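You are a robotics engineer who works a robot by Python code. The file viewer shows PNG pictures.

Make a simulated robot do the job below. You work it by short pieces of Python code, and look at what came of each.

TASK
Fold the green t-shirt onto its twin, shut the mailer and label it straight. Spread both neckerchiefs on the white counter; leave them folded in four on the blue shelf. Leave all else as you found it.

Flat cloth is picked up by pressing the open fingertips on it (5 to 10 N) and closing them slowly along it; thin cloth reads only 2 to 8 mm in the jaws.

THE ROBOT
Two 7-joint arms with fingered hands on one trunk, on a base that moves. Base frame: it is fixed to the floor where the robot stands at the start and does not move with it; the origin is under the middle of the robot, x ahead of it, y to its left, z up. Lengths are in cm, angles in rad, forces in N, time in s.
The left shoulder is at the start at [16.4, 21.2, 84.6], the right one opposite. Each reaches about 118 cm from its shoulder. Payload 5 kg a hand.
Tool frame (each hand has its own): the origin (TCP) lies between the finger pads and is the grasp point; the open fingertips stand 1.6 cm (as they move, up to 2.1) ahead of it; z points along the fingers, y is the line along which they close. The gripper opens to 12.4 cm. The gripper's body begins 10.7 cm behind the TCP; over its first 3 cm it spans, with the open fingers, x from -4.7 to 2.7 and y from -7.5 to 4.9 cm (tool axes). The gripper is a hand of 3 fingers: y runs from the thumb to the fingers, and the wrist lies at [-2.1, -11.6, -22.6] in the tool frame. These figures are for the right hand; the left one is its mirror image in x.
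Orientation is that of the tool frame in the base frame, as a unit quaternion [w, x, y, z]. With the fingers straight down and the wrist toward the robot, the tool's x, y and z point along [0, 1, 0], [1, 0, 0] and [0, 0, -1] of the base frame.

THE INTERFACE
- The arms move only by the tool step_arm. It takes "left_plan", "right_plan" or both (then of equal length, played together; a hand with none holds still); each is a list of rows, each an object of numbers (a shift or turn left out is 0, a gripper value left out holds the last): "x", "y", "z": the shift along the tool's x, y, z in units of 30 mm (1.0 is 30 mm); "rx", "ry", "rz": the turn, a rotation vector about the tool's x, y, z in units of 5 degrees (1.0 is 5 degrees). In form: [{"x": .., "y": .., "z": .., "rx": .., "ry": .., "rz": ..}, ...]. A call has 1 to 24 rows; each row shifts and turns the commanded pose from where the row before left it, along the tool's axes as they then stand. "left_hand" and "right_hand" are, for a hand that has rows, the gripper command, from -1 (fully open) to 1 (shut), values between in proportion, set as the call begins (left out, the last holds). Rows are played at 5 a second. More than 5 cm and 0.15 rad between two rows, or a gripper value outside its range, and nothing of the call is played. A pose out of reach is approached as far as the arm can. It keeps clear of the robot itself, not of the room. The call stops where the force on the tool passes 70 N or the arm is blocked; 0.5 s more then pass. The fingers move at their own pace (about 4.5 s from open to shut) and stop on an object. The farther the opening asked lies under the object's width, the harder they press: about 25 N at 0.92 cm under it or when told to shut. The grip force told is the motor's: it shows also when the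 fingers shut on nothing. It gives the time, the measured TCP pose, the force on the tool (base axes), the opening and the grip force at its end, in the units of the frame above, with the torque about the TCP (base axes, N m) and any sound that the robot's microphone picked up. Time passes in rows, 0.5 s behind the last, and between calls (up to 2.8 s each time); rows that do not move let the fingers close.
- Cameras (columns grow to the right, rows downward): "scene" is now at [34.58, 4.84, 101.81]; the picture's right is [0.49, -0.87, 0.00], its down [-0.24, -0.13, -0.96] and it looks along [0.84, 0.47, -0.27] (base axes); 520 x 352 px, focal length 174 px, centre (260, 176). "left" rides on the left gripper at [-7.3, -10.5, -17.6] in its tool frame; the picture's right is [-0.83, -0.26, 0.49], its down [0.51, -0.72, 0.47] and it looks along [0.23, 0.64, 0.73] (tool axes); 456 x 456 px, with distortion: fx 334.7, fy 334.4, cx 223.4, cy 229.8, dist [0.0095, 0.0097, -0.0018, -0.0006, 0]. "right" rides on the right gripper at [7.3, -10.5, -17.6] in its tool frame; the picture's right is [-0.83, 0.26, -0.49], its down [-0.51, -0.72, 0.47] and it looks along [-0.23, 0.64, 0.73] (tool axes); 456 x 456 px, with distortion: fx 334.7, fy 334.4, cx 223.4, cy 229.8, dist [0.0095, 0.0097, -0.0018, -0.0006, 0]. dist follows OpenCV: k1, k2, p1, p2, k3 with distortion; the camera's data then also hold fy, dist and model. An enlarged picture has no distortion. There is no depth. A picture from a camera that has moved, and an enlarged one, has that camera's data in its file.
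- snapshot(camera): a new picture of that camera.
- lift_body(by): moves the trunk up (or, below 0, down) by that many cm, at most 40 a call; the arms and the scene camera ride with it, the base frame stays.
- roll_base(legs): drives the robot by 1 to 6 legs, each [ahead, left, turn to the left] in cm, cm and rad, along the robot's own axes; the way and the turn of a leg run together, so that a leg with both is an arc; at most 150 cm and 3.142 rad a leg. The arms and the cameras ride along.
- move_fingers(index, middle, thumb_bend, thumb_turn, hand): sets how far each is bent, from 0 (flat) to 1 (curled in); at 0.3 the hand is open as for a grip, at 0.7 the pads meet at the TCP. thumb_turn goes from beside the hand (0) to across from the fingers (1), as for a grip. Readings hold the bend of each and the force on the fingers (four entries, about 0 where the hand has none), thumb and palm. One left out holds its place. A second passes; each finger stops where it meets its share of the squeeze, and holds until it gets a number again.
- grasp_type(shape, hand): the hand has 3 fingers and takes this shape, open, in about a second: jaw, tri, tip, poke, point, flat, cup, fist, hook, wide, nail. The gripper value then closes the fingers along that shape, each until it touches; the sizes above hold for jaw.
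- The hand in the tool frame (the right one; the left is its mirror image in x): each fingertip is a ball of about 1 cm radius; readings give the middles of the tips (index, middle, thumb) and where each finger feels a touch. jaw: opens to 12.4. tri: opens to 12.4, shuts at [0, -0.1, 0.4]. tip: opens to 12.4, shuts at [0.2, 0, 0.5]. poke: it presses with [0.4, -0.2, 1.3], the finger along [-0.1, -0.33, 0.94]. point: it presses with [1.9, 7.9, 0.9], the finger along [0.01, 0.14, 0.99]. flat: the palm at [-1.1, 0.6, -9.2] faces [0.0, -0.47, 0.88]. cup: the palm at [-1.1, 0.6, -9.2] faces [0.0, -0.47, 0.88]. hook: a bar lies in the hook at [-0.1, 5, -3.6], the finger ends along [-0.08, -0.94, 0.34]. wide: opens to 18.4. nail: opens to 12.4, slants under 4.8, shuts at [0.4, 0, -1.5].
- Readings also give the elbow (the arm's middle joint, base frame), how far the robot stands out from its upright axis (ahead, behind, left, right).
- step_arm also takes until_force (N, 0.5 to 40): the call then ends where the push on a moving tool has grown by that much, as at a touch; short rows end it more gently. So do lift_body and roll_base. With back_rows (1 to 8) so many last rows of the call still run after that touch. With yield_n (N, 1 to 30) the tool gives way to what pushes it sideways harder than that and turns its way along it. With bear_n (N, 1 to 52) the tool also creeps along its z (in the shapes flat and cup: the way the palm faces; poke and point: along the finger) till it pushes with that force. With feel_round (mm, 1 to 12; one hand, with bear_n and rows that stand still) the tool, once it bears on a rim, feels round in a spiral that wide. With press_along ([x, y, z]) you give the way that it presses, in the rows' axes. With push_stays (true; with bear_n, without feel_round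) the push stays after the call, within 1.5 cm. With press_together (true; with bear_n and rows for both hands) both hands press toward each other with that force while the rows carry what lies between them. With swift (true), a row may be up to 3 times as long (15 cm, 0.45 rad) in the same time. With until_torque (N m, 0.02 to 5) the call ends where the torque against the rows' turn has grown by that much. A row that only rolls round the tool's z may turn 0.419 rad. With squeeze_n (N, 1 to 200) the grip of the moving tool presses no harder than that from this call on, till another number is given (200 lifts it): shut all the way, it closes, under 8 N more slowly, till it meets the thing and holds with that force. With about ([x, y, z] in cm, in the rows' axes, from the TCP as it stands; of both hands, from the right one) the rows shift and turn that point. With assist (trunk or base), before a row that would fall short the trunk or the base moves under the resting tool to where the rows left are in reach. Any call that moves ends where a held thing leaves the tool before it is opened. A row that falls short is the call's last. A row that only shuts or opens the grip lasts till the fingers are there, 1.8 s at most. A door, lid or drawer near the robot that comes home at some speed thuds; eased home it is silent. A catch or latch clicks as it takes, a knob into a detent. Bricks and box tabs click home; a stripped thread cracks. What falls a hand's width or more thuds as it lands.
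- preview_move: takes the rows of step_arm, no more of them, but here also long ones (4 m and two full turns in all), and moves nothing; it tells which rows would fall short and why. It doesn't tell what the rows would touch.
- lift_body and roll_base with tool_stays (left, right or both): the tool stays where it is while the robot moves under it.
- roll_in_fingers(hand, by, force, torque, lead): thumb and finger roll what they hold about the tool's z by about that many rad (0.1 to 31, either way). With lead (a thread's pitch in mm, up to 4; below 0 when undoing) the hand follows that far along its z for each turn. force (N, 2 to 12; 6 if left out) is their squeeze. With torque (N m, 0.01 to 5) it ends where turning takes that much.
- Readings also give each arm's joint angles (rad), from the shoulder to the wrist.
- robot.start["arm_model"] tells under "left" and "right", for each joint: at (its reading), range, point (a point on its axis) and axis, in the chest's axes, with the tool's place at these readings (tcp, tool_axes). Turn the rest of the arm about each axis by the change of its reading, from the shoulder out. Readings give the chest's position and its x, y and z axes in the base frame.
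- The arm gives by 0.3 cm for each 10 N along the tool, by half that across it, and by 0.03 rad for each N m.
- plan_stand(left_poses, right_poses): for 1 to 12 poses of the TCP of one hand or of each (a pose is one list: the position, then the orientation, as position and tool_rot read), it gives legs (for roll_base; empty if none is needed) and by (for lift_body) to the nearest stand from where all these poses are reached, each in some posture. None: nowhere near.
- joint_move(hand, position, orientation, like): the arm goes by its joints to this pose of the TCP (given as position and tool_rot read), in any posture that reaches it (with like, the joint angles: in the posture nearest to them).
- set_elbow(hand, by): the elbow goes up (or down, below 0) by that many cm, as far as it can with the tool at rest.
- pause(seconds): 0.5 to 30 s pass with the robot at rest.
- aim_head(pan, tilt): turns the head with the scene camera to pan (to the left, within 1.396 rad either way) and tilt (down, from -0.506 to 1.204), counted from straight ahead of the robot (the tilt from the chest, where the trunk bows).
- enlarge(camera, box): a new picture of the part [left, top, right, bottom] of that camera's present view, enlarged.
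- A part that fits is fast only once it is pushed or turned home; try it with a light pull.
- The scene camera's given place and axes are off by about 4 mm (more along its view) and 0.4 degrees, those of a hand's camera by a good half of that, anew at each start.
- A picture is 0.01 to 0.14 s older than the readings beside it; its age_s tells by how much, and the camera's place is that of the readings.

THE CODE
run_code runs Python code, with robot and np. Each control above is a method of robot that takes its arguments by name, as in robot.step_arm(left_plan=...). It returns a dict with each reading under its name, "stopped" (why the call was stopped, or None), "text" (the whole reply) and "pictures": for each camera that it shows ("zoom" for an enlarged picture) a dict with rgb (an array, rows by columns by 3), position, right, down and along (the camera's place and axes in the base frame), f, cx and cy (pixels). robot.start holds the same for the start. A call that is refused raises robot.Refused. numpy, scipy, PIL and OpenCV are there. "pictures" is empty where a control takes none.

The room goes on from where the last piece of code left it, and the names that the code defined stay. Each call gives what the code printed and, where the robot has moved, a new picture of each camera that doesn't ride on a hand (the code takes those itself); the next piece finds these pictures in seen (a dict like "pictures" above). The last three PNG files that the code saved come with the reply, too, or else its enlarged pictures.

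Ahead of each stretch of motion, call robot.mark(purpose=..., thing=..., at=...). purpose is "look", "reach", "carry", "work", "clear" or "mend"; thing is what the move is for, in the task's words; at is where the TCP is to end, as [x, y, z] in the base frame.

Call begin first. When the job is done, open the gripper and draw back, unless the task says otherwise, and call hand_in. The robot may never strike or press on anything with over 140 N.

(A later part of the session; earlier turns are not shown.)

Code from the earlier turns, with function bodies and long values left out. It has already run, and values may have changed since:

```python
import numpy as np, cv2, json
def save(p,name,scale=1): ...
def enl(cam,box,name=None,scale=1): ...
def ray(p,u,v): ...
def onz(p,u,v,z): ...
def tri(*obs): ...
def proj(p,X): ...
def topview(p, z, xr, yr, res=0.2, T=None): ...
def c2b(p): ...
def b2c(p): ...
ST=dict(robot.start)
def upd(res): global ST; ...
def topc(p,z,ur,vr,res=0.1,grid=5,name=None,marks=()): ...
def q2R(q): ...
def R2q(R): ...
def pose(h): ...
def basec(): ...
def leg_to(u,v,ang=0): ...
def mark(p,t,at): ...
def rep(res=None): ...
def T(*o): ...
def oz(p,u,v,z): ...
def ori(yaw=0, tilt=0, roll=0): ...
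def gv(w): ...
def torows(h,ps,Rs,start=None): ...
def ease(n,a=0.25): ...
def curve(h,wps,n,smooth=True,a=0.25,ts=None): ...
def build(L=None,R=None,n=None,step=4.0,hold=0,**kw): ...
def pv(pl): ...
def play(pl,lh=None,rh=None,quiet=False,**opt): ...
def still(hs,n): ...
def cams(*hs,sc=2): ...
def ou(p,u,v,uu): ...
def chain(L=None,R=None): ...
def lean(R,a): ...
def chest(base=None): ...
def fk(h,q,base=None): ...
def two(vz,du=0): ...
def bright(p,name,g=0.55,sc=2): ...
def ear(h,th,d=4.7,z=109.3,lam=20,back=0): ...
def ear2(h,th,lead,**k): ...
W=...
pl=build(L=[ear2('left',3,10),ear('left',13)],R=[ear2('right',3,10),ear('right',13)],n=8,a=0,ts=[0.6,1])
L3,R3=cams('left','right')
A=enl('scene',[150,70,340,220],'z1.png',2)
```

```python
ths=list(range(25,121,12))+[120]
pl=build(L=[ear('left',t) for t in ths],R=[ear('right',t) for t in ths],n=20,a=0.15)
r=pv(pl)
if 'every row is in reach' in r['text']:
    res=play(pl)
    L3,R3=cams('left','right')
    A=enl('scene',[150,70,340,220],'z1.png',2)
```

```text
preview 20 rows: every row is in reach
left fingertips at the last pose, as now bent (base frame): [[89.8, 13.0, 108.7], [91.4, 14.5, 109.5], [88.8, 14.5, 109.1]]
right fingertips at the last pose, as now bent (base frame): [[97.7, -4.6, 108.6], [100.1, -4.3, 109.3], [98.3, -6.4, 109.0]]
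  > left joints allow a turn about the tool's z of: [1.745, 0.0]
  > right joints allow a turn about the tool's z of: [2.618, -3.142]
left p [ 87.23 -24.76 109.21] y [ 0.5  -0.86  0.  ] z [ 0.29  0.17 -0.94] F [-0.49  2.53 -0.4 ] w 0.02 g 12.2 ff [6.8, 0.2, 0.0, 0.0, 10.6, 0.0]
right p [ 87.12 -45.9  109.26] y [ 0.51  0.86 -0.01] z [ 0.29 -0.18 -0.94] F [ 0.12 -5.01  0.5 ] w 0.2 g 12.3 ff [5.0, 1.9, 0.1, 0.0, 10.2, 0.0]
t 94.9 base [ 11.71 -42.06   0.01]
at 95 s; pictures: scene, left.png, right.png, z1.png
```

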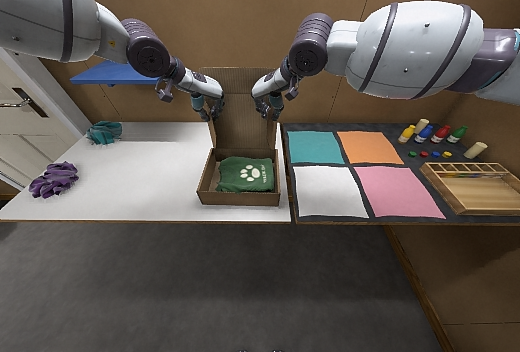

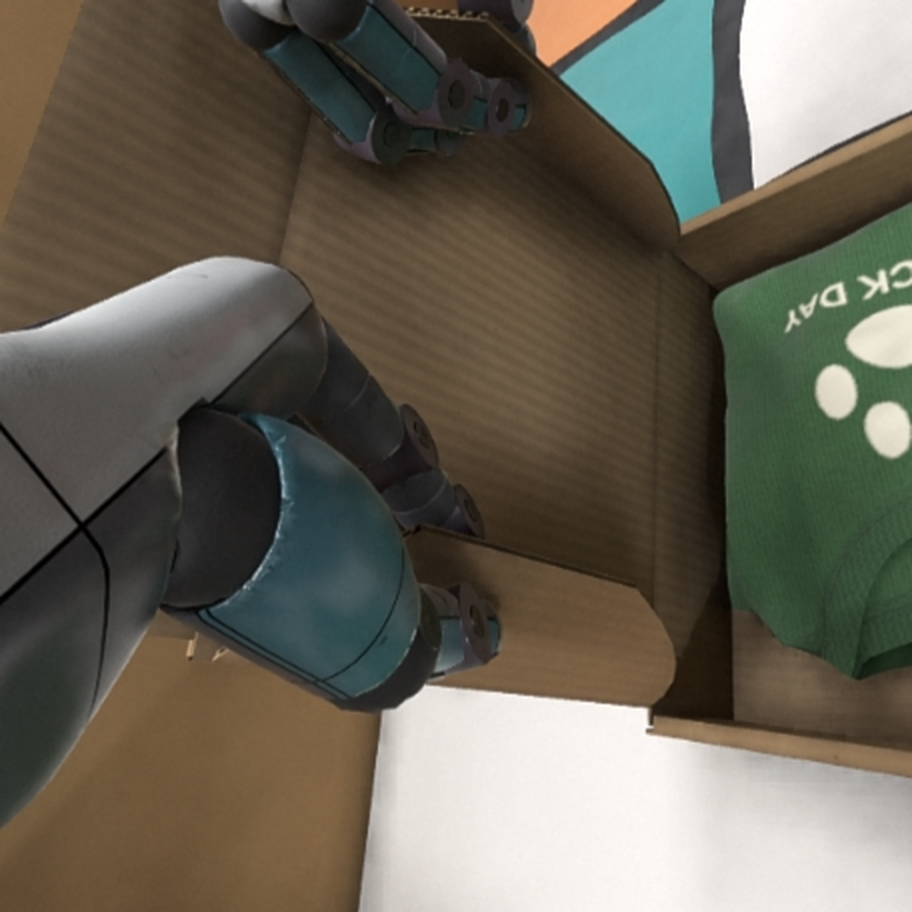

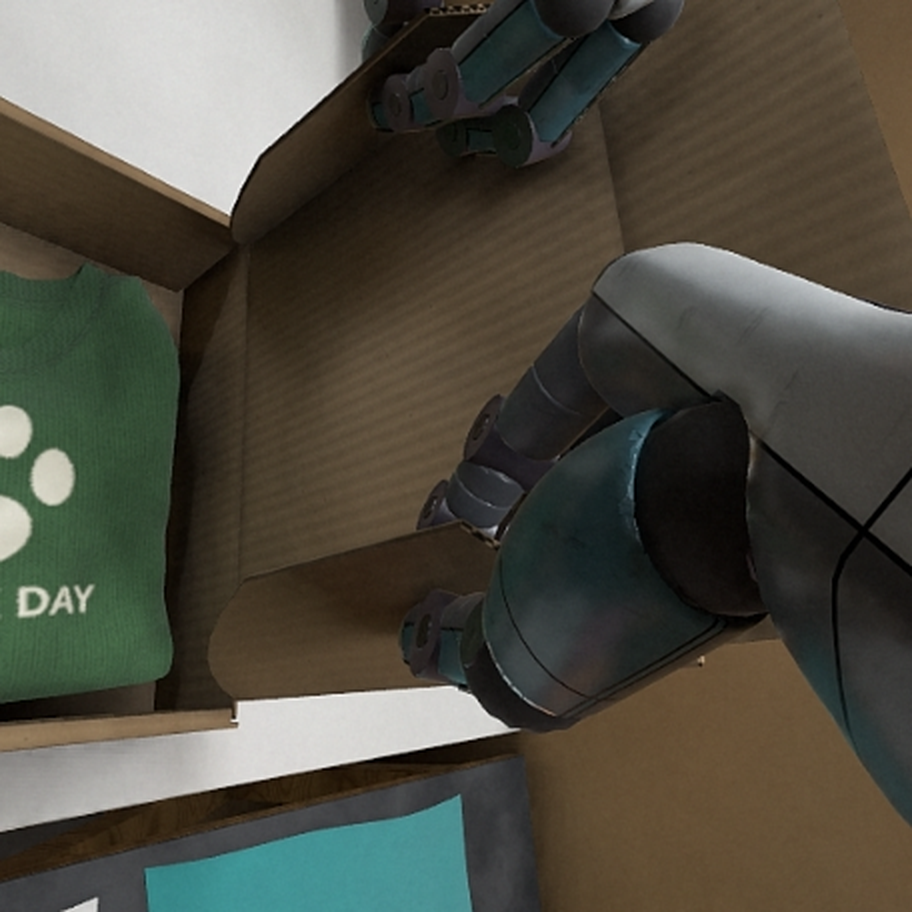

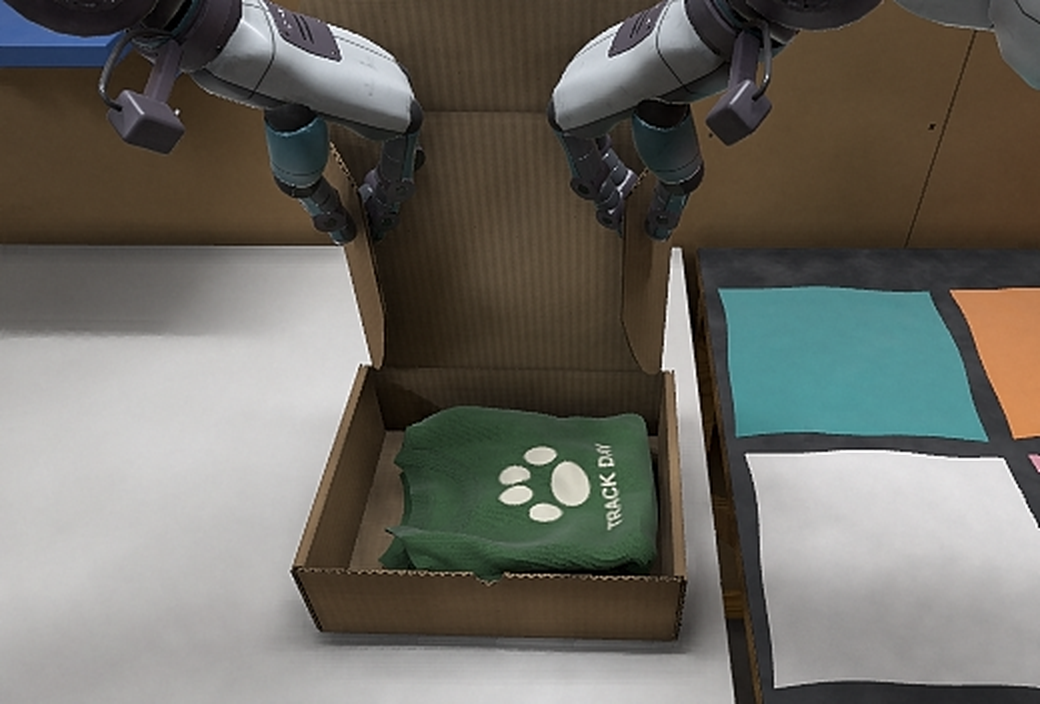

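```python
mark('clear','mailer',ear('left',100,back=9)[0])
pl=build(L=[ear('left',103)],R=[ear('right',103)],n=4,a=0)
res=play(pl,lh=gv(3),rh=gv(3),quiet=True)
pl=build(L=[ear('left',100,back=9.5)],R=[ear('right',100,back=9.5)],step=2.2)
res=play(pl)
L3,R3=cams('left','right')
A=enl('scene',[150,70,340,220],'z1.png',2)
```

```text
> left joints allow a turn about the tool's z of: [2.094, -0.524]
  > right joints allow a turn about the tool's z of: [2.967, -2.793]
left p [ 83.44 -23.82 118.21] y [ 0.17 -0.98 -0.  ] z [ 0.34  0.06 -0.94] F [-1.03 -2.72 -0.1 ] w 3.02 g 0.0 ff [0.1, 0.0, 0.0, 0.1, 0.0, 0.0]
right p [ 83.41 -46.7  118.22] y [0.18 0.98 0.  ] z [ 0.33 -0.06 -0.94] F [-0.06  0.36  0.1 ] w 3.05 g 0.0 ff [0.1, 0.1, 0.0, 0.0, 0.0, 0.0]
t 98.8 base [ 11.72 -42.05   0.01]
at 99 s; pictures: scene, left.png, right.png, z1.png
```

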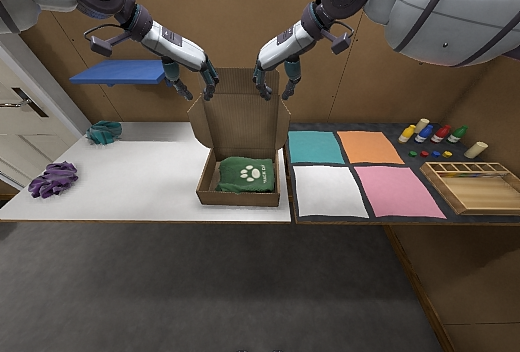

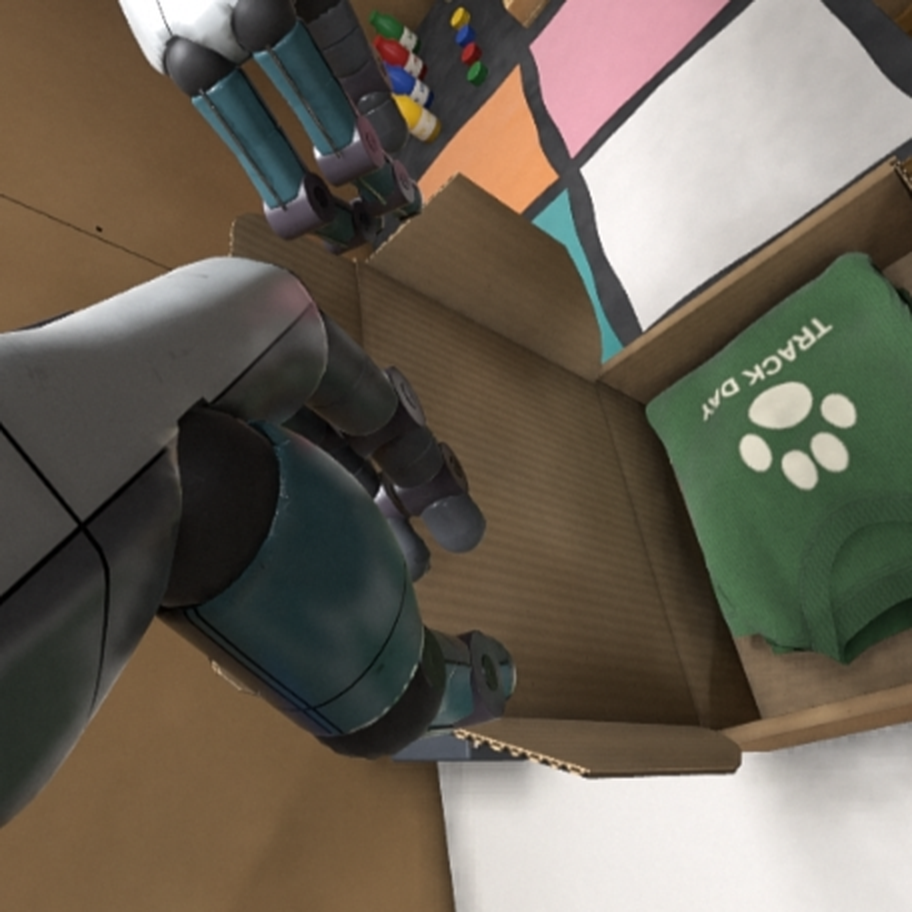

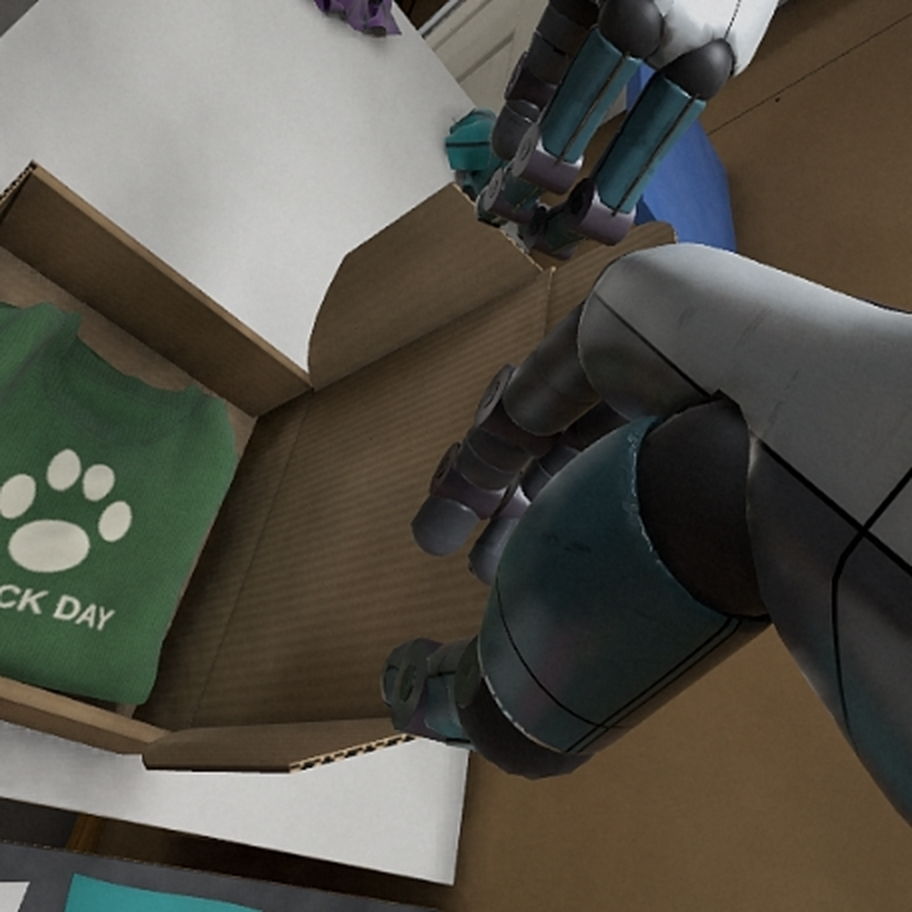

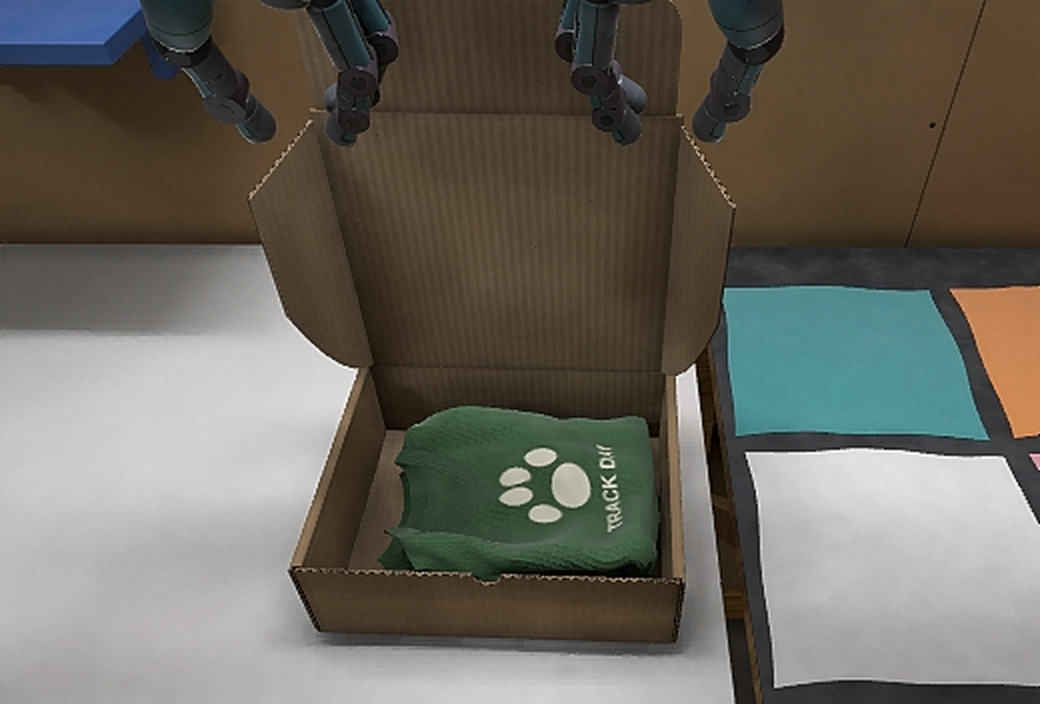

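```python
eL=T((A,248/2,199/2),(L3,587/2,773/2),(R3,454/2,185/2)); eR=T((A,736/2,206/2),(R3,291/2,770/2),(L3,458/2,174/2))
kL=T((A,286/2,315/2),(L3,738/2,768/2),(R3,344/2,256/2)); kR=T((A,721/2,320/2),(R3,146/2,767/2),(L3,566/2,246/2))
print('ear tips',eL,eR);print('knees',kL,kR)
print('shoulders',T((A,311/2,110/2),(R3,552/2,267/2)),T((A,683/2,115/2),(L3,357/2,259/2)))
print('hinge ends',T((A,371/2,365/2),(R3,313/2,390/2),(L3,697/2,724/2)),T((A,665/2,372/2),(L3,598/2,380/2),(R3,190/2,728/2)))
for n,(u,v) in dict(FL=(290,569),FR=(685,579),BL=(360,367),BR=(676,374)).items(): print(n,oz(A,u/2,v/2,92.2))
print('FL',T((A,290/2,569/2),(R3,33/2,162/2)),'FR',T((A,685/2,579/2),(L3,896/2,157/2)))
print('flap top',T((R3,660/2,223/2),(seen['scene'],202,68)))
```

```text
ear tips (array([ 84.19, -18.7 , 112.16]), [0.3, 0.1, 0.23]) (array([ 83.16, -51.53, 112.07]), [0.34, 0.3, 0.19])
knees (array([ 83.82, -18.74, 102.64]), [0.07, 0.07, 0.02]) (array([ 82.88, -51.51, 102.72]), [0.31, 0.28, 0.33])
shoulders (array([ 90.17, -22.37, 115.41]), [0.29, 0.29]) (array([ 89.12, -47.9 , 115.37]), [0.12, 0.12])
hinge ends (array([ 89.86, -22.25,  93.09]), [0.17, 0.04, 0.15]) (array([ 88.91, -48.28,  92.96]), [0.1, 0.41, 0.41])
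FL [ 68.   -20.05  92.2 ]
FR [ 67.18 -48.39  92.2 ]
BL [ 90.44 -20.88  92.2 ]
BR [ 89.54 -49.24  92.2 ]
FL (array([ 67.11, -20.66,  93.31]), [0.11, 0.11]) FR (array([ 65.93, -48.03,  93.69]), [0.2, 0.2])
flap top (array([ 89.16, -25.03, 122.86]), [0.15, 0.15])
at 99 s; pictures: none, as the robot has not moved
```

```python
BX=dict(H=np.array([89.4,-35.2,92.9]),yaw=-2.0)
EZ=np.array([0,0,1.])
def lidf(al):
    y=np.radians(BX['yaw']); f=np.array([np.cos(y),np.sin(y),0]); l=np.array([-np.sin(y),np.cos(y),0]); a=np.radians(al)
    return -np.cos(a)*f+np.sin(a)*EZ, np.sin(a)*f+np.cos(a)*EZ, l,f
def flap(al,ph,r=4.8,lat=0,back=0):
    s,b,l,f=lidf(al); p=np.radians(ph)
    e=np.cos(p)*s-np.sin(p)*b; n=np.sin(p)*s+np.cos(p)*b
    z=-e;y=n;x=np.cross(y,z)
    return (BX['H']+22.4*s+(r+back)*e+lat*l,np.stack([x,y,z],1))
def strad(h,al,th=96,d=3.6,ss=17.5,kap=45,w=4.3,back=0,out=0,verbose=False):
    s,b,l,f=lidf(al); a=l*(1 if h=='left' else -1); t=np.radians(th);k=np.radians(kap)
    y=-0.62*a+0.785*b; z=np.cos(k)*(-0.785*a-0.62*b)-np.sin(k)*s; y/=np.linalg.norm(y); z/=np.linalg.norm(z); x=np.cross(y,z); R=np.stack([x,y,z],1)
    O=BX['H']+12.95*a
    tip=O+ss*s+(d*np.cos(t)+1.15*np.sin(t)+out)*a+(-d*np.sin(t)+1.15*np.cos(t))*b
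    p=tip-R@np.array([0,-(w/2+1.05),0.35])-back*z
    if verbose:
        m=1 if h=='right' else -1
        for nme,q in(('idx',[0.8*m,w/2+1,0.5]),('mid',[-1.55*m,w/2+1,0.45]),('cam',[7.3*m,-10.5,-17.6]),('wrist',[-2.1*m,-11.6,-22.6])):
            X=p+R@np.array(q); print(h,nme,'a,b,s',np.array([(X-O)@a,(X-O)@b,(X-O)@s]),'uvz',X)
    return (p,R)
strad('left',90,verbose=True,w=4.8);strad('left',27,verbose=True,w=4.8)
Lpre=strad('left',90,th=55,w=4.8,back=7)
FW=[([83,-43,125.5],ori(45,8)),flap(90,0,back=6.5),flap(90,0)]+[flap(90+27*t,117*t) for t in(.25,.5,.75,1)]+[flap(90,62),flap(90,62,back=6)]
RW=FW+[([80,-60,118],strad('right',90)[1]),strad('right',90,th=55,w=4.8,back=7),strad('right',90,th=58,w=4.8),strad('right',90,w=4.8),strad('right',60,w=4.8),strad('right',27,w=4.8)]
LW=[([83,-12,119],ear('left',100)[1])]+[Lpre]*(len(RW)-5)+[strad('left',90,th=58,w=4.8),strad('left',90,w=4.8),strad('left',60,w=4.8),strad('left',27,w=4.8)]
r=chain(L=LW,R=RW); print(Lpre[0])
```

```text
left idx a,b,s [-4.01  1.26 17.96] uvz [ 90.97 -26.3  110.86]
left mid a,b,s [-2.67  2.31 16.33] uvz [ 92.07 -25.01 109.23]
left cam a,b,s [11.05 -4.56 35.35] uvz [ 85.68 -11.06 128.25]
left wrist a,b,s [19.72  0.88 32.24] uvz [ 91.42  -2.58 125.14]
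left idx a,b,s [-4.01  1.26 17.96] uvz [ 74.29 -25.72 102.18]
left mid a,b,s [-2.67  2.31 16.33] uvz [ 76.26 -24.46 102.37]
left cam a,b,s [11.05 -4.56 35.35] uvz [ 56.69 -10.04 104.88]
left wrist a,b,s [19.72  0.88 32.24] uvz [ 62.23  -1.56 108.32]
every row is in reach
left fingertips at the last pose, as now bent (base frame): [[77.6, 8.0, 101.5], [79.0, 10.0, 101.7], [75.2, 11.0, 98.1]]
right fingertips at the last pose, as now bent (base frame): [[85.1, -9.7, 101.4], [87.3, -10.0, 101.7], [85.4, -13.5, 98.1]]
[ 93.66 -17.44 115.6 ]
at 99 s; pictures: scene
```

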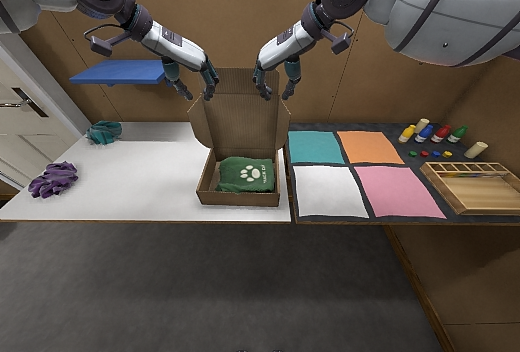

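```python
mark('reach','mailer',flap(90,0)[0])
Lpark=(np.array([88,-9.5,119]),strad('left',90)[1])
pl=build(L=[([83,-17,120],ear('left',100)[1]),([85.5,-11.5,120],Lpark[1]),Lpark],R=FW[:3],step=2.6,ts=[0.4,0.75,1])
r=pv(pl)
if 'every row is in reach' in r['text']:
    res=play(pl,lh=gv(4.8),rh=gv(3))
    L3,R3=cams('left','right')
    A=enl('scene',[150,30,340,210],'z1.png',2)
```

```text
preview 33 rows: every row is in reach
left fingertips at the last pose, as now bent (base frame): [[86.0, 26.5, 119.3], [86.5, 28.1, 117.6], [81.3, 28.6, 118.8]]
right fingertips at the last pose, as now bent (base frame): [[97.8, 6.9, 119.6], [98.8, 4.8, 119.6], [93.5, 4.2, 119.8]]
  > left joints allow a turn about the tool's z of: [1.047, -0.524]
  > right joints allow a turn about the tool's z of: [2.269, -2.967]
left p [ 88.04  -9.48 119.03] y [ 0.76 -0.65 -0.  ] z [-0.46 -0.54 -0.71] F [-0.78 -0.74  0.  ] w 4.56 g 0.1 ff [0.0, 0.0, 0.1, 0.1, 0.0, 0.1]
right p [ 89.38 -35.16 120.11] y [ 1.   -0.03 -0.  ] z [-0. -0. -1.] F [ 0.32 -0.26  0.2 ] w 3.06 g 0.0 ff [0.0, 0.1, 0.0, 0.0, 0.0, 0.0]
t 107.7 base [ 11.72 -42.05   0.01]
at 108 s; pictures: scene, left.png, right.png, z1.png
```

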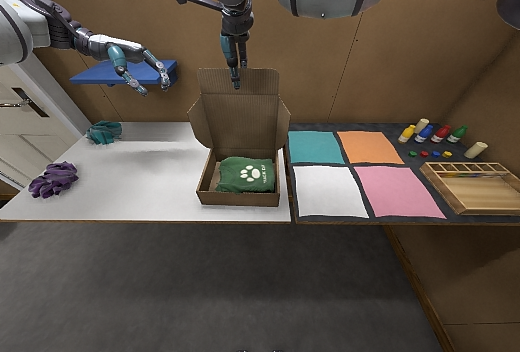

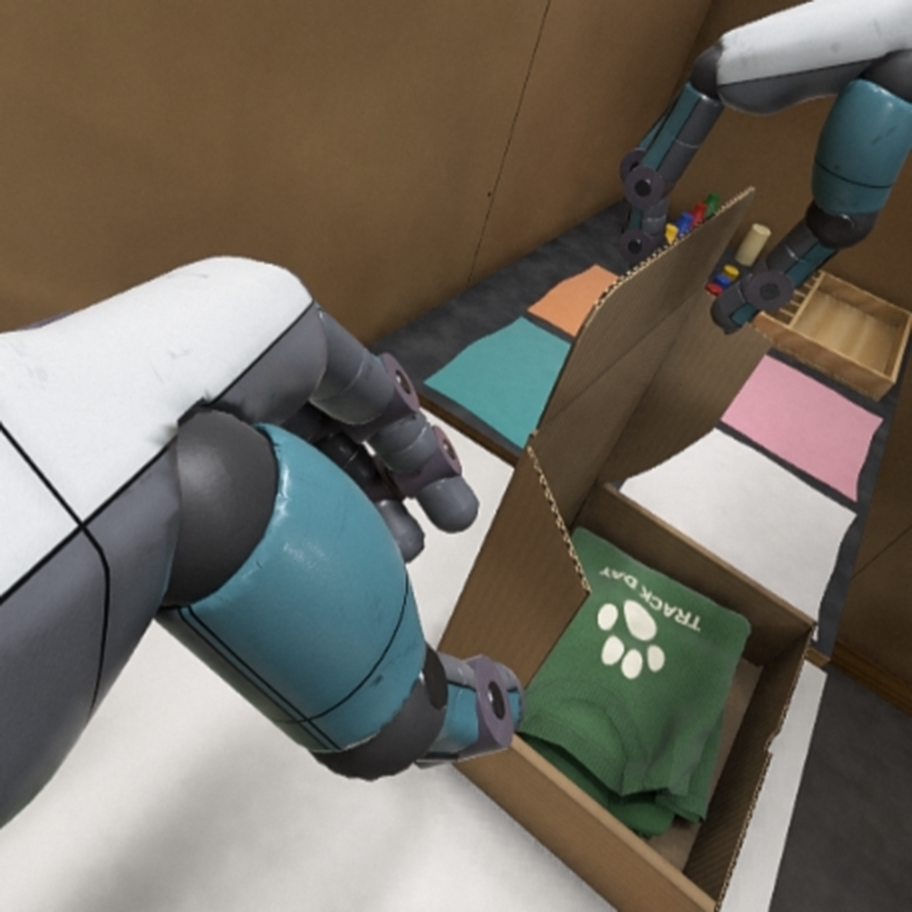

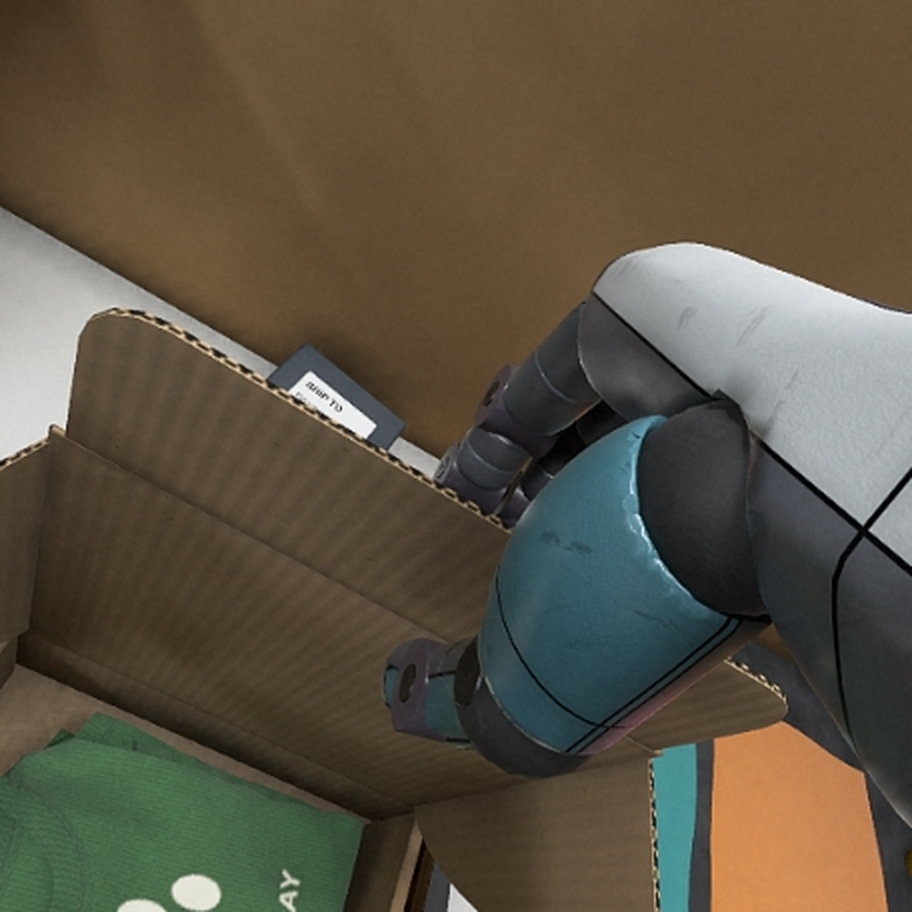

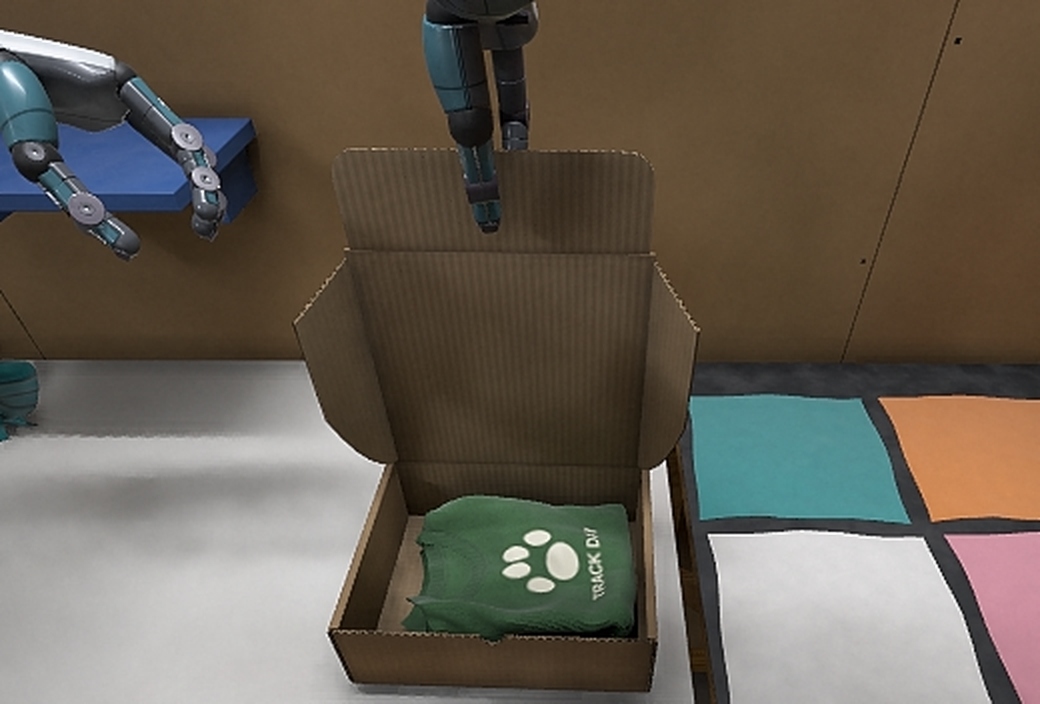

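```python
mark('work','mailer',flap(125,123)[0])
res=play(still(['right'],1),rh=1,squeeze_n=200,quiet=True); print(ST['right_wrist_torque'],b2c(ST['right_contact_force']),ST['right_width'])
pl=build(R=[flap(90+35*t,123*t) for t in np.linspace(0.1,0.75,6)],n=13,a=0.15)
r=pv(pl)
if 'every row is in reach' in r['text']:
    res=play(pl); print(b2c(ST['right_wrist_torque']),b2c(ST['right_elbow']),fk('right',ST['right_joint angles'])[2][5])
    L3,R3=cams('left','right')
    A=enl('scene',[150,30,340,210],'z1.png',2)
```

```text
[0.02, 0.02, 0.0] [ 0.59 -0.38  0.  ] 0.0
preview 13 rows: every row is in reach
right fingertips at the last pose, as now bent (base frame): [[101.4, 8.4, 115.4], [102.3, 6.1, 115.6], [100.8, 7.3, 113.9]]
  > right joints allow a turn about the tool's z of: [0.698, -1.92]
left p [ 87.99  -9.55 119.09] y [ 0.76 -0.65 -0.  ] z [-0.46 -0.54 -0.71] F [-0.6  -0.83 -0.3 ] w 4.56 g 0.2 ff [0.1, 0.0, 0.0, 0.0, 0.0, 0.0]
right p [ 94.78 -35.54 115.46] y [ 0.39 -0.02  0.92] z [ 0.92 -0.04 -0.4 ] F [ 0.91 -4.49  9.2 ] w 0.0 g 25.6 ff [19.1, 11.0, 0.1, 0.1, 21.9, 0.1]
t 112.3 base [ 11.72 -42.05   0.01]
[-0.06 -0.08  0.11] [ 64.02 -74.36 136.39] [ 69.41 -36.67 113.79]
at 112 s; pictures: scene, left.png, right.png, z1.png
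```

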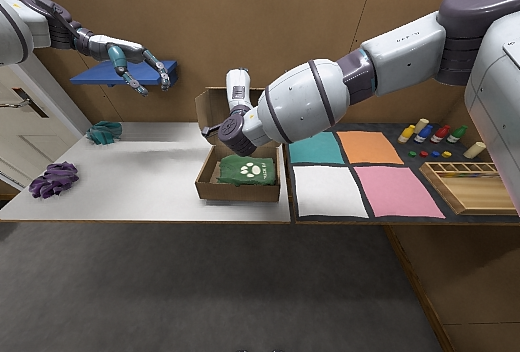

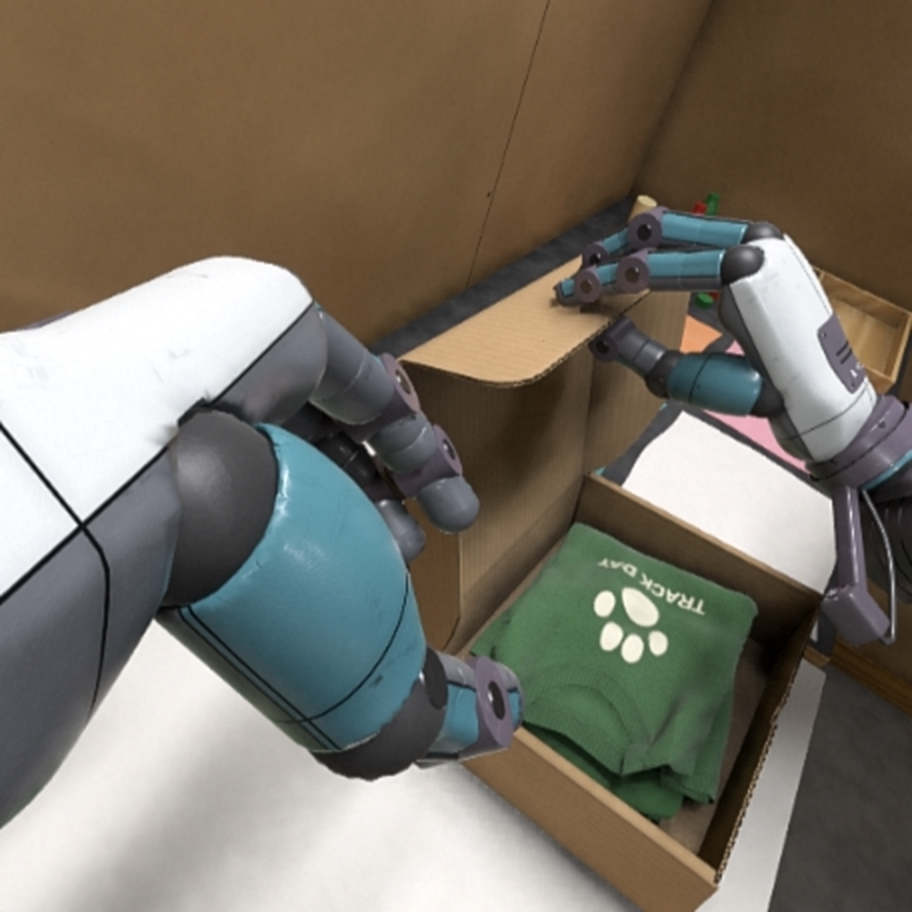

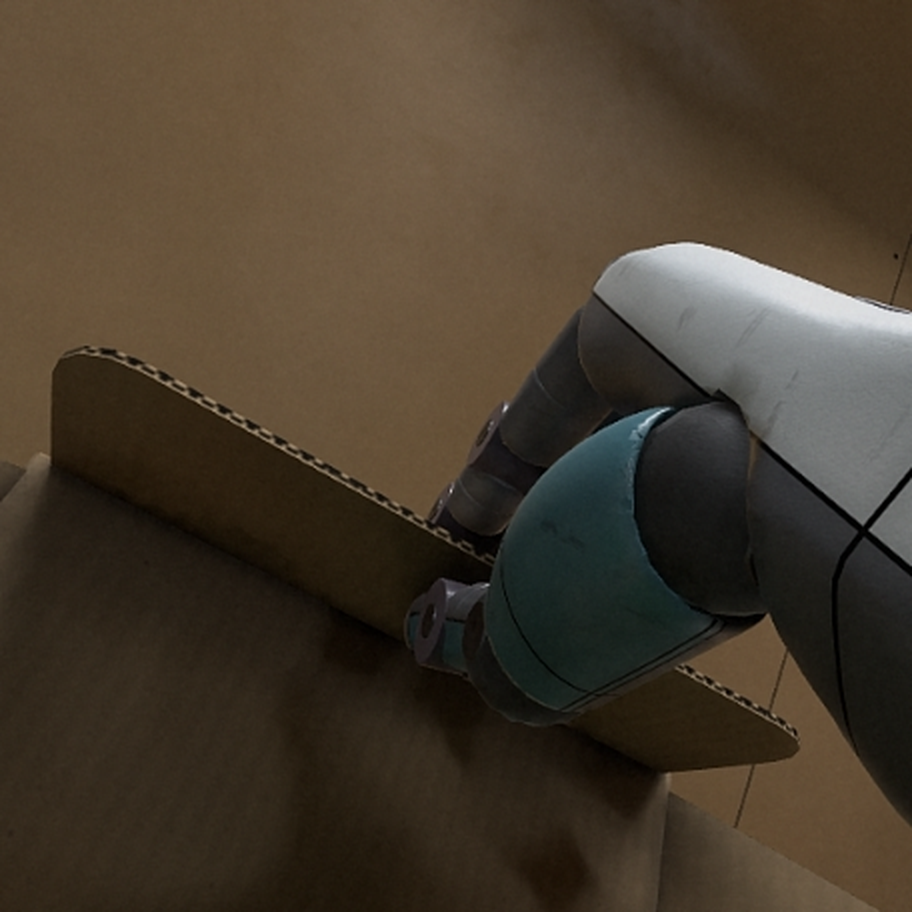

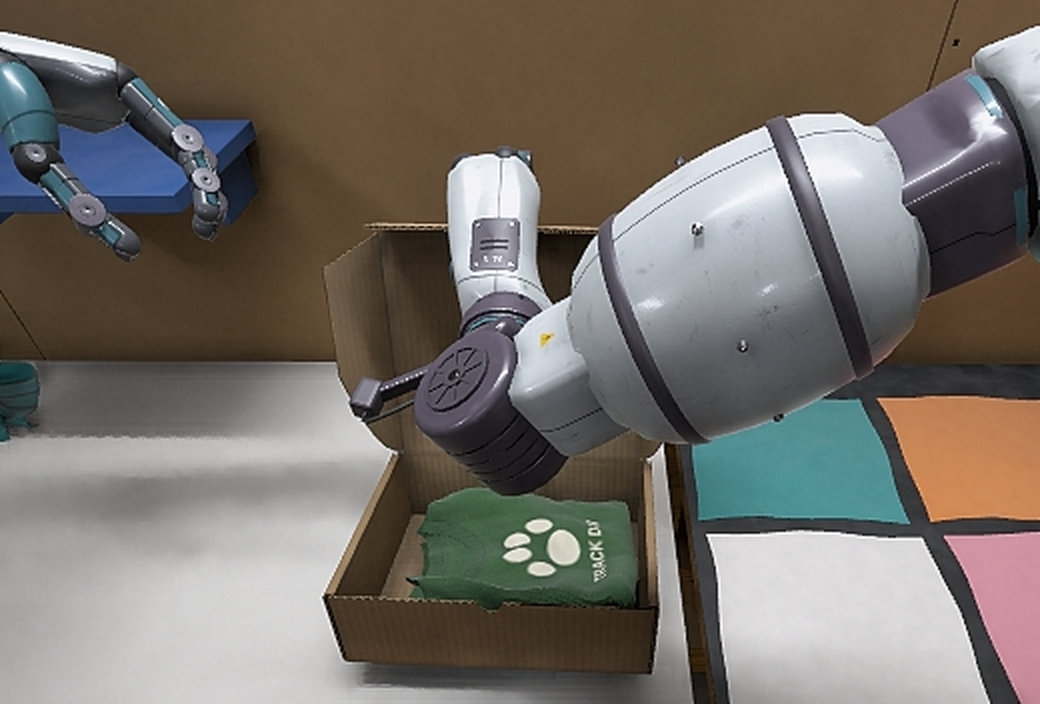

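```python
cl=T((A,383/2,232/2),(L3,403/2,362/2),(R3,45/2,458/2)); print('crease L',cl)
print('flap tip L',T((A,372/2,225/2),(L3,520/2,385/2),(R3,90/2,350/2)))
print('hinge R',T((A,648/2,459/2),(L3,590/2,474/2)))
print('FL top',T((A,324/2,595/2),(L3,718/2,884/2)),'FR top',T((A,660/2,608/2),(L3,822/2,592/2)))
p,R=pose('right')
for px in((45,458),(667,773),(90,350),(792,733)):
    o,d=ray(R3,px[0]/2,px[1]/2);o=R.T@(b2c(o)-p);d=R.T@b2c(d)
    for xx in ((12.9 if px[1]==458 else 11) if px[0]<400 else (-12.9 if px[1]==773 else -11),):
        print(px,o+d*(xx-o[0])/d[0])
```

```text
crease L (array([ 98.9 , -23.35, 113.82]), [0.79, 1.08, 0.61])
flap tip L (array([ 92.58, -24.06, 116.46]), [0.41, 0.72, 0.72])
hinge R (array([ 89.73, -49.19,  93.77]), [0.34, 0.34])
FL top (array([ 68.8 , -20.68,  96.26]), [0.11, 0.11]) FR top (array([ 67.46, -48.58,  96.74]), [0.45, 0.45])
(45, 458) [12.9  -0.28  3.83]
(667, 773) [-12.9    0.18   4.02]
(90, 350) [11.   -2.63 -6.09]
(792, 733) [-11.    -0.23  -3.35]
at 112 s; pictures: none, as the robot has not moved
```

```python
pl=build(R=[([92,-35.6,115.1],ori(-2.3,78)),([89.3,-35.5,114.2],ori(-2.3,90))],n=8,a=0.2)
r=pv(pl)
if 'every row is in reach' in r['text']:
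    res=play(pl); print(b2c(ST['right_wrist_torque']),b2c(ST['right_elbow']),fk('right',ST['right_joint angles'])[2][5])
    L3,R3=cams('left','right')
    A=enl('scene',[150,30,340,210],'z1.png',2)
```

```text
preview 8 rows: every row is in reach
right fingertips at the last pose, as now bent (base frame): [[96.2, 5.8, 114.7], [97.0, 3.8, 114.7], [96.2, 5.0, 113.0]]
  > right joints allow a turn about the tool's z of: [2.618, -5.061]
left p [ 87.96  -9.44 118.99] y [ 0.76 -0.65 -0.  ] z [-0.46 -0.54 -0.71] F [-0.91 -1.01 -0.4 ] w 4.56 g 0.1 ff [0.0, 0.0, 0.1, 0.1, 0.0, 0.0]
right p [ 89.2  -35.23 114.21] y [ 0. -0.  1.] z [ 1.   -0.03 -0.  ] F [-0.22  2.63  8.8 ] w 0.0 g 25.4 ff [17.8, 12.1, 0.0, 0.1, 21.8, 0.0]
t 114.4 base [ 11.71 -42.05   0.01]
[-0.09 -0.12 -0.02] [ 65.47 -73.91 126.51] [ 66.66 -36.64 102.67]
at 114 s; pictures: scene, left.png, right.png, z1.png
```

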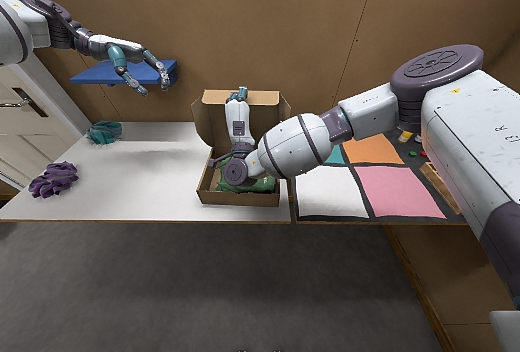

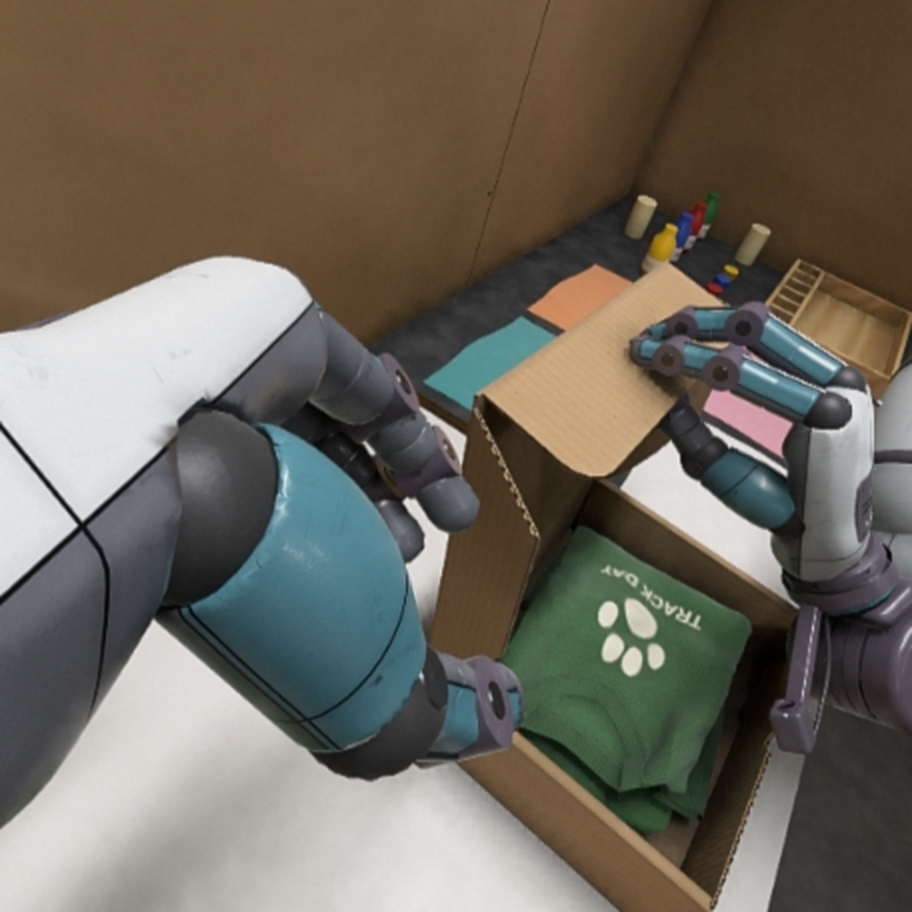

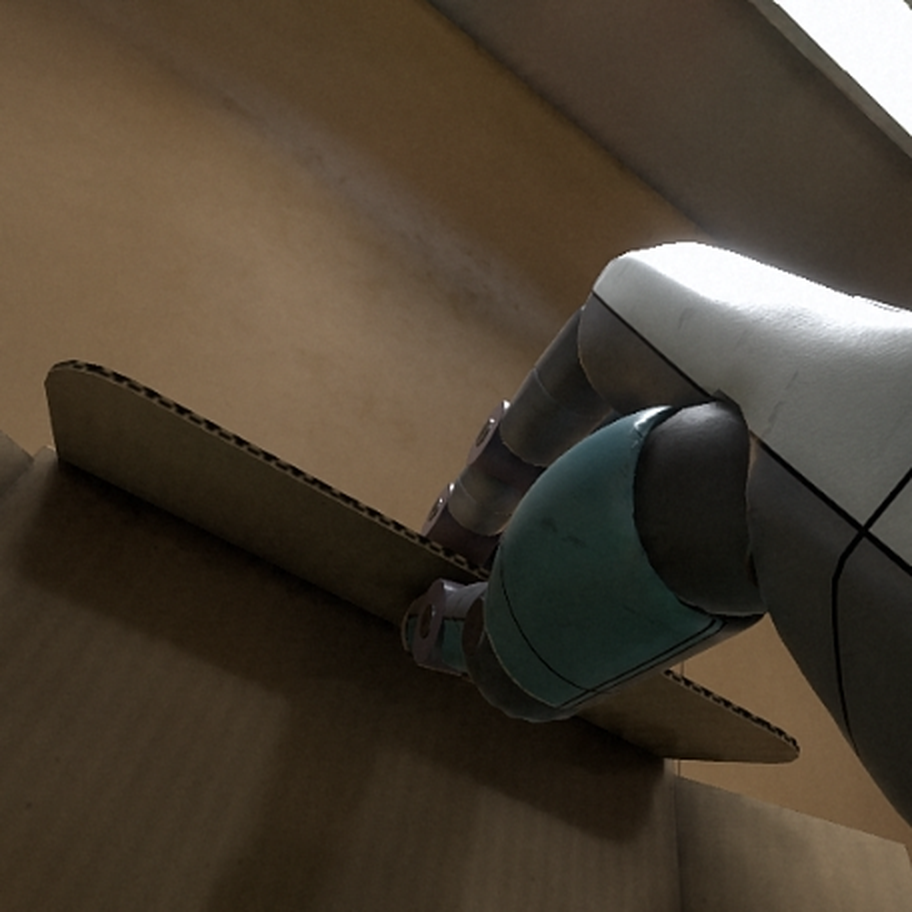

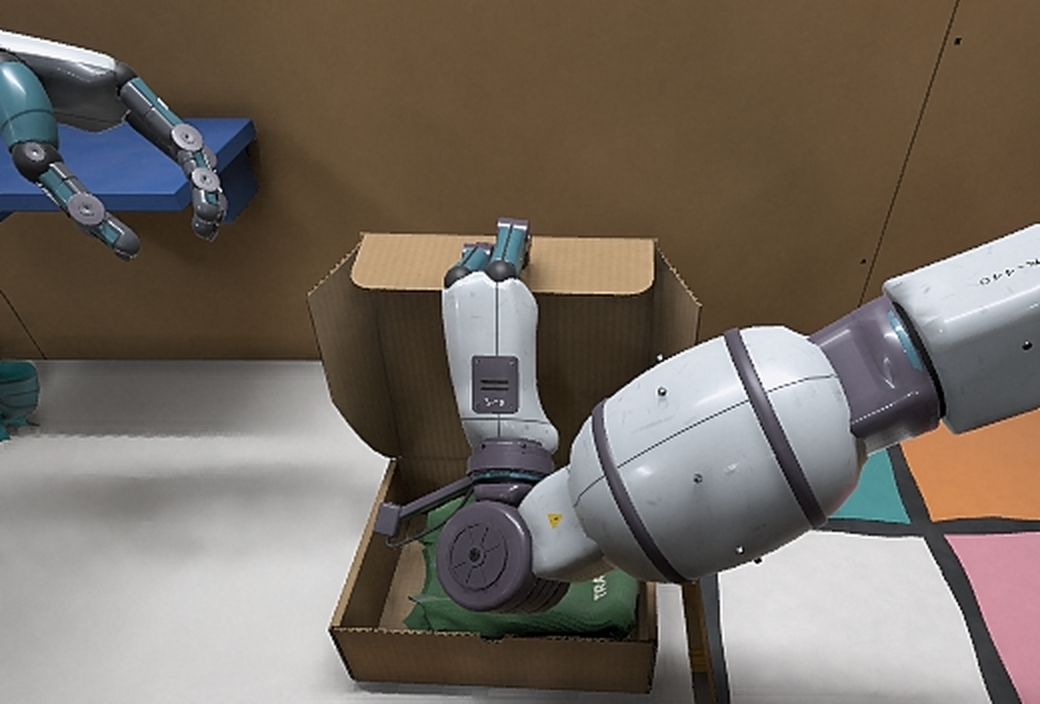

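```python
cl=T((A,361/2,234/2),(L3,478/2,397/2),(R3,50/2,449/2)); print('crease L',cl)
tp=T((A,376/2,288/2),(L3,592/2,476/2),(R3,72/2,364/2));print('tip',tp)
d=tp[0]-cl[0]; s_=cl[0]-np.array([89.86,-22.25,93.0]); 
print('flap from vertical',np.degrees(np.arctan2(-d[0],d[2])),'lid lean',np.degrees(np.arctan2(s_[0],s_[2])))
for n,(u,v) in dict(FL=(329,628),FR=(657,640)).items(): print(n,oz(A,u/2,v/2,92.2))
```

```text
crease L (array([ 94.14, -22.73, 115.01]), [0.37, 0.88, 0.61])
tip (array([ 87.17, -24.22, 113.53]), [0.85, 0.76, 1.27])
flap from vertical 101.97251073927387 lid lean 11.006192285290577
FL [ 68.25 -19.99  92.2 ]
FR [ 67.04 -48.32  92.2 ]
at 114 s; pictures: none, as the robot has not moved
```

```python
mark('clear','mailer',flap(90,60,back=6)[0])
pl=build(R=[flap(93,82,r=4.0),flap(90,62,r=4.4)],n=5,a=0)
res=play(pl,rh=gv(2.5),quiet=True)
mark('reach','mailer',strad('right',90,th=58,w=4.8)[0])
Rpre=strad('right',90,th=55,w=4.8,back=7)
pl=build(R=[flap(90,60,r=4.4,back=6.5),([79,-52,122],ori(15,30)),([86.5,-61,119.5],Rpre[1]),Rpre],L=[Lpark,Lpark,Lpark,Lpre],step=3.6,ts=[0.2,0.5,0.78,1],a=0.15)
r=pv(pl)
if 'every row is in reach' in r['text']:
    res=play(pl,rh=gv(4.8))
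    L3,R3=cams('left','right')
    A=enl('scene',[150,30,340,210],'z1.png',2)
```

```text
preview 31 rows: every row is in reach
left fingertips at the last pose, as now bent (base frame): [[95.3, 21.4, 115.9], [95.7, 23.0, 114.2], [88.9, 23.9, 115.3]]
right fingertips at the last pose, as now bent (base frame): [[106.6, -7.4, 115.8], [108.0, -8.3, 114.2], [104.9, -11.9, 115.4]]
  > left joints allow a turn about the tool's z of: [0.873, -0.524]
  > right joints allow a turn about the tool's z of: [2.443, -1.571]
left p [ 93.68 -17.36 115.64] y [ 0.76 -0.65 -0.  ] z [-0.46 -0.54 -0.71] F [-0.86 -0.92  0.  ] w 4.56 g 0.1 ff [0.0, 0.0, 0.0, 0.1, 0.1, 0.0]
right p [ 92.43 -53.26 115.61] y [ 0.81  0.59 -0.  ] z [-0.41  0.57 -0.71] F [ 0.77 -0.24  0.  ] w 4.67 g 0.1 ff [0.0, 0.0, 0.0, 0.1, 0.0, 0.0]
t 123.2 base [ 11.72 -42.05   0.01]
at 123 s; pictures: scene, left.png, right.png, z1.png
```

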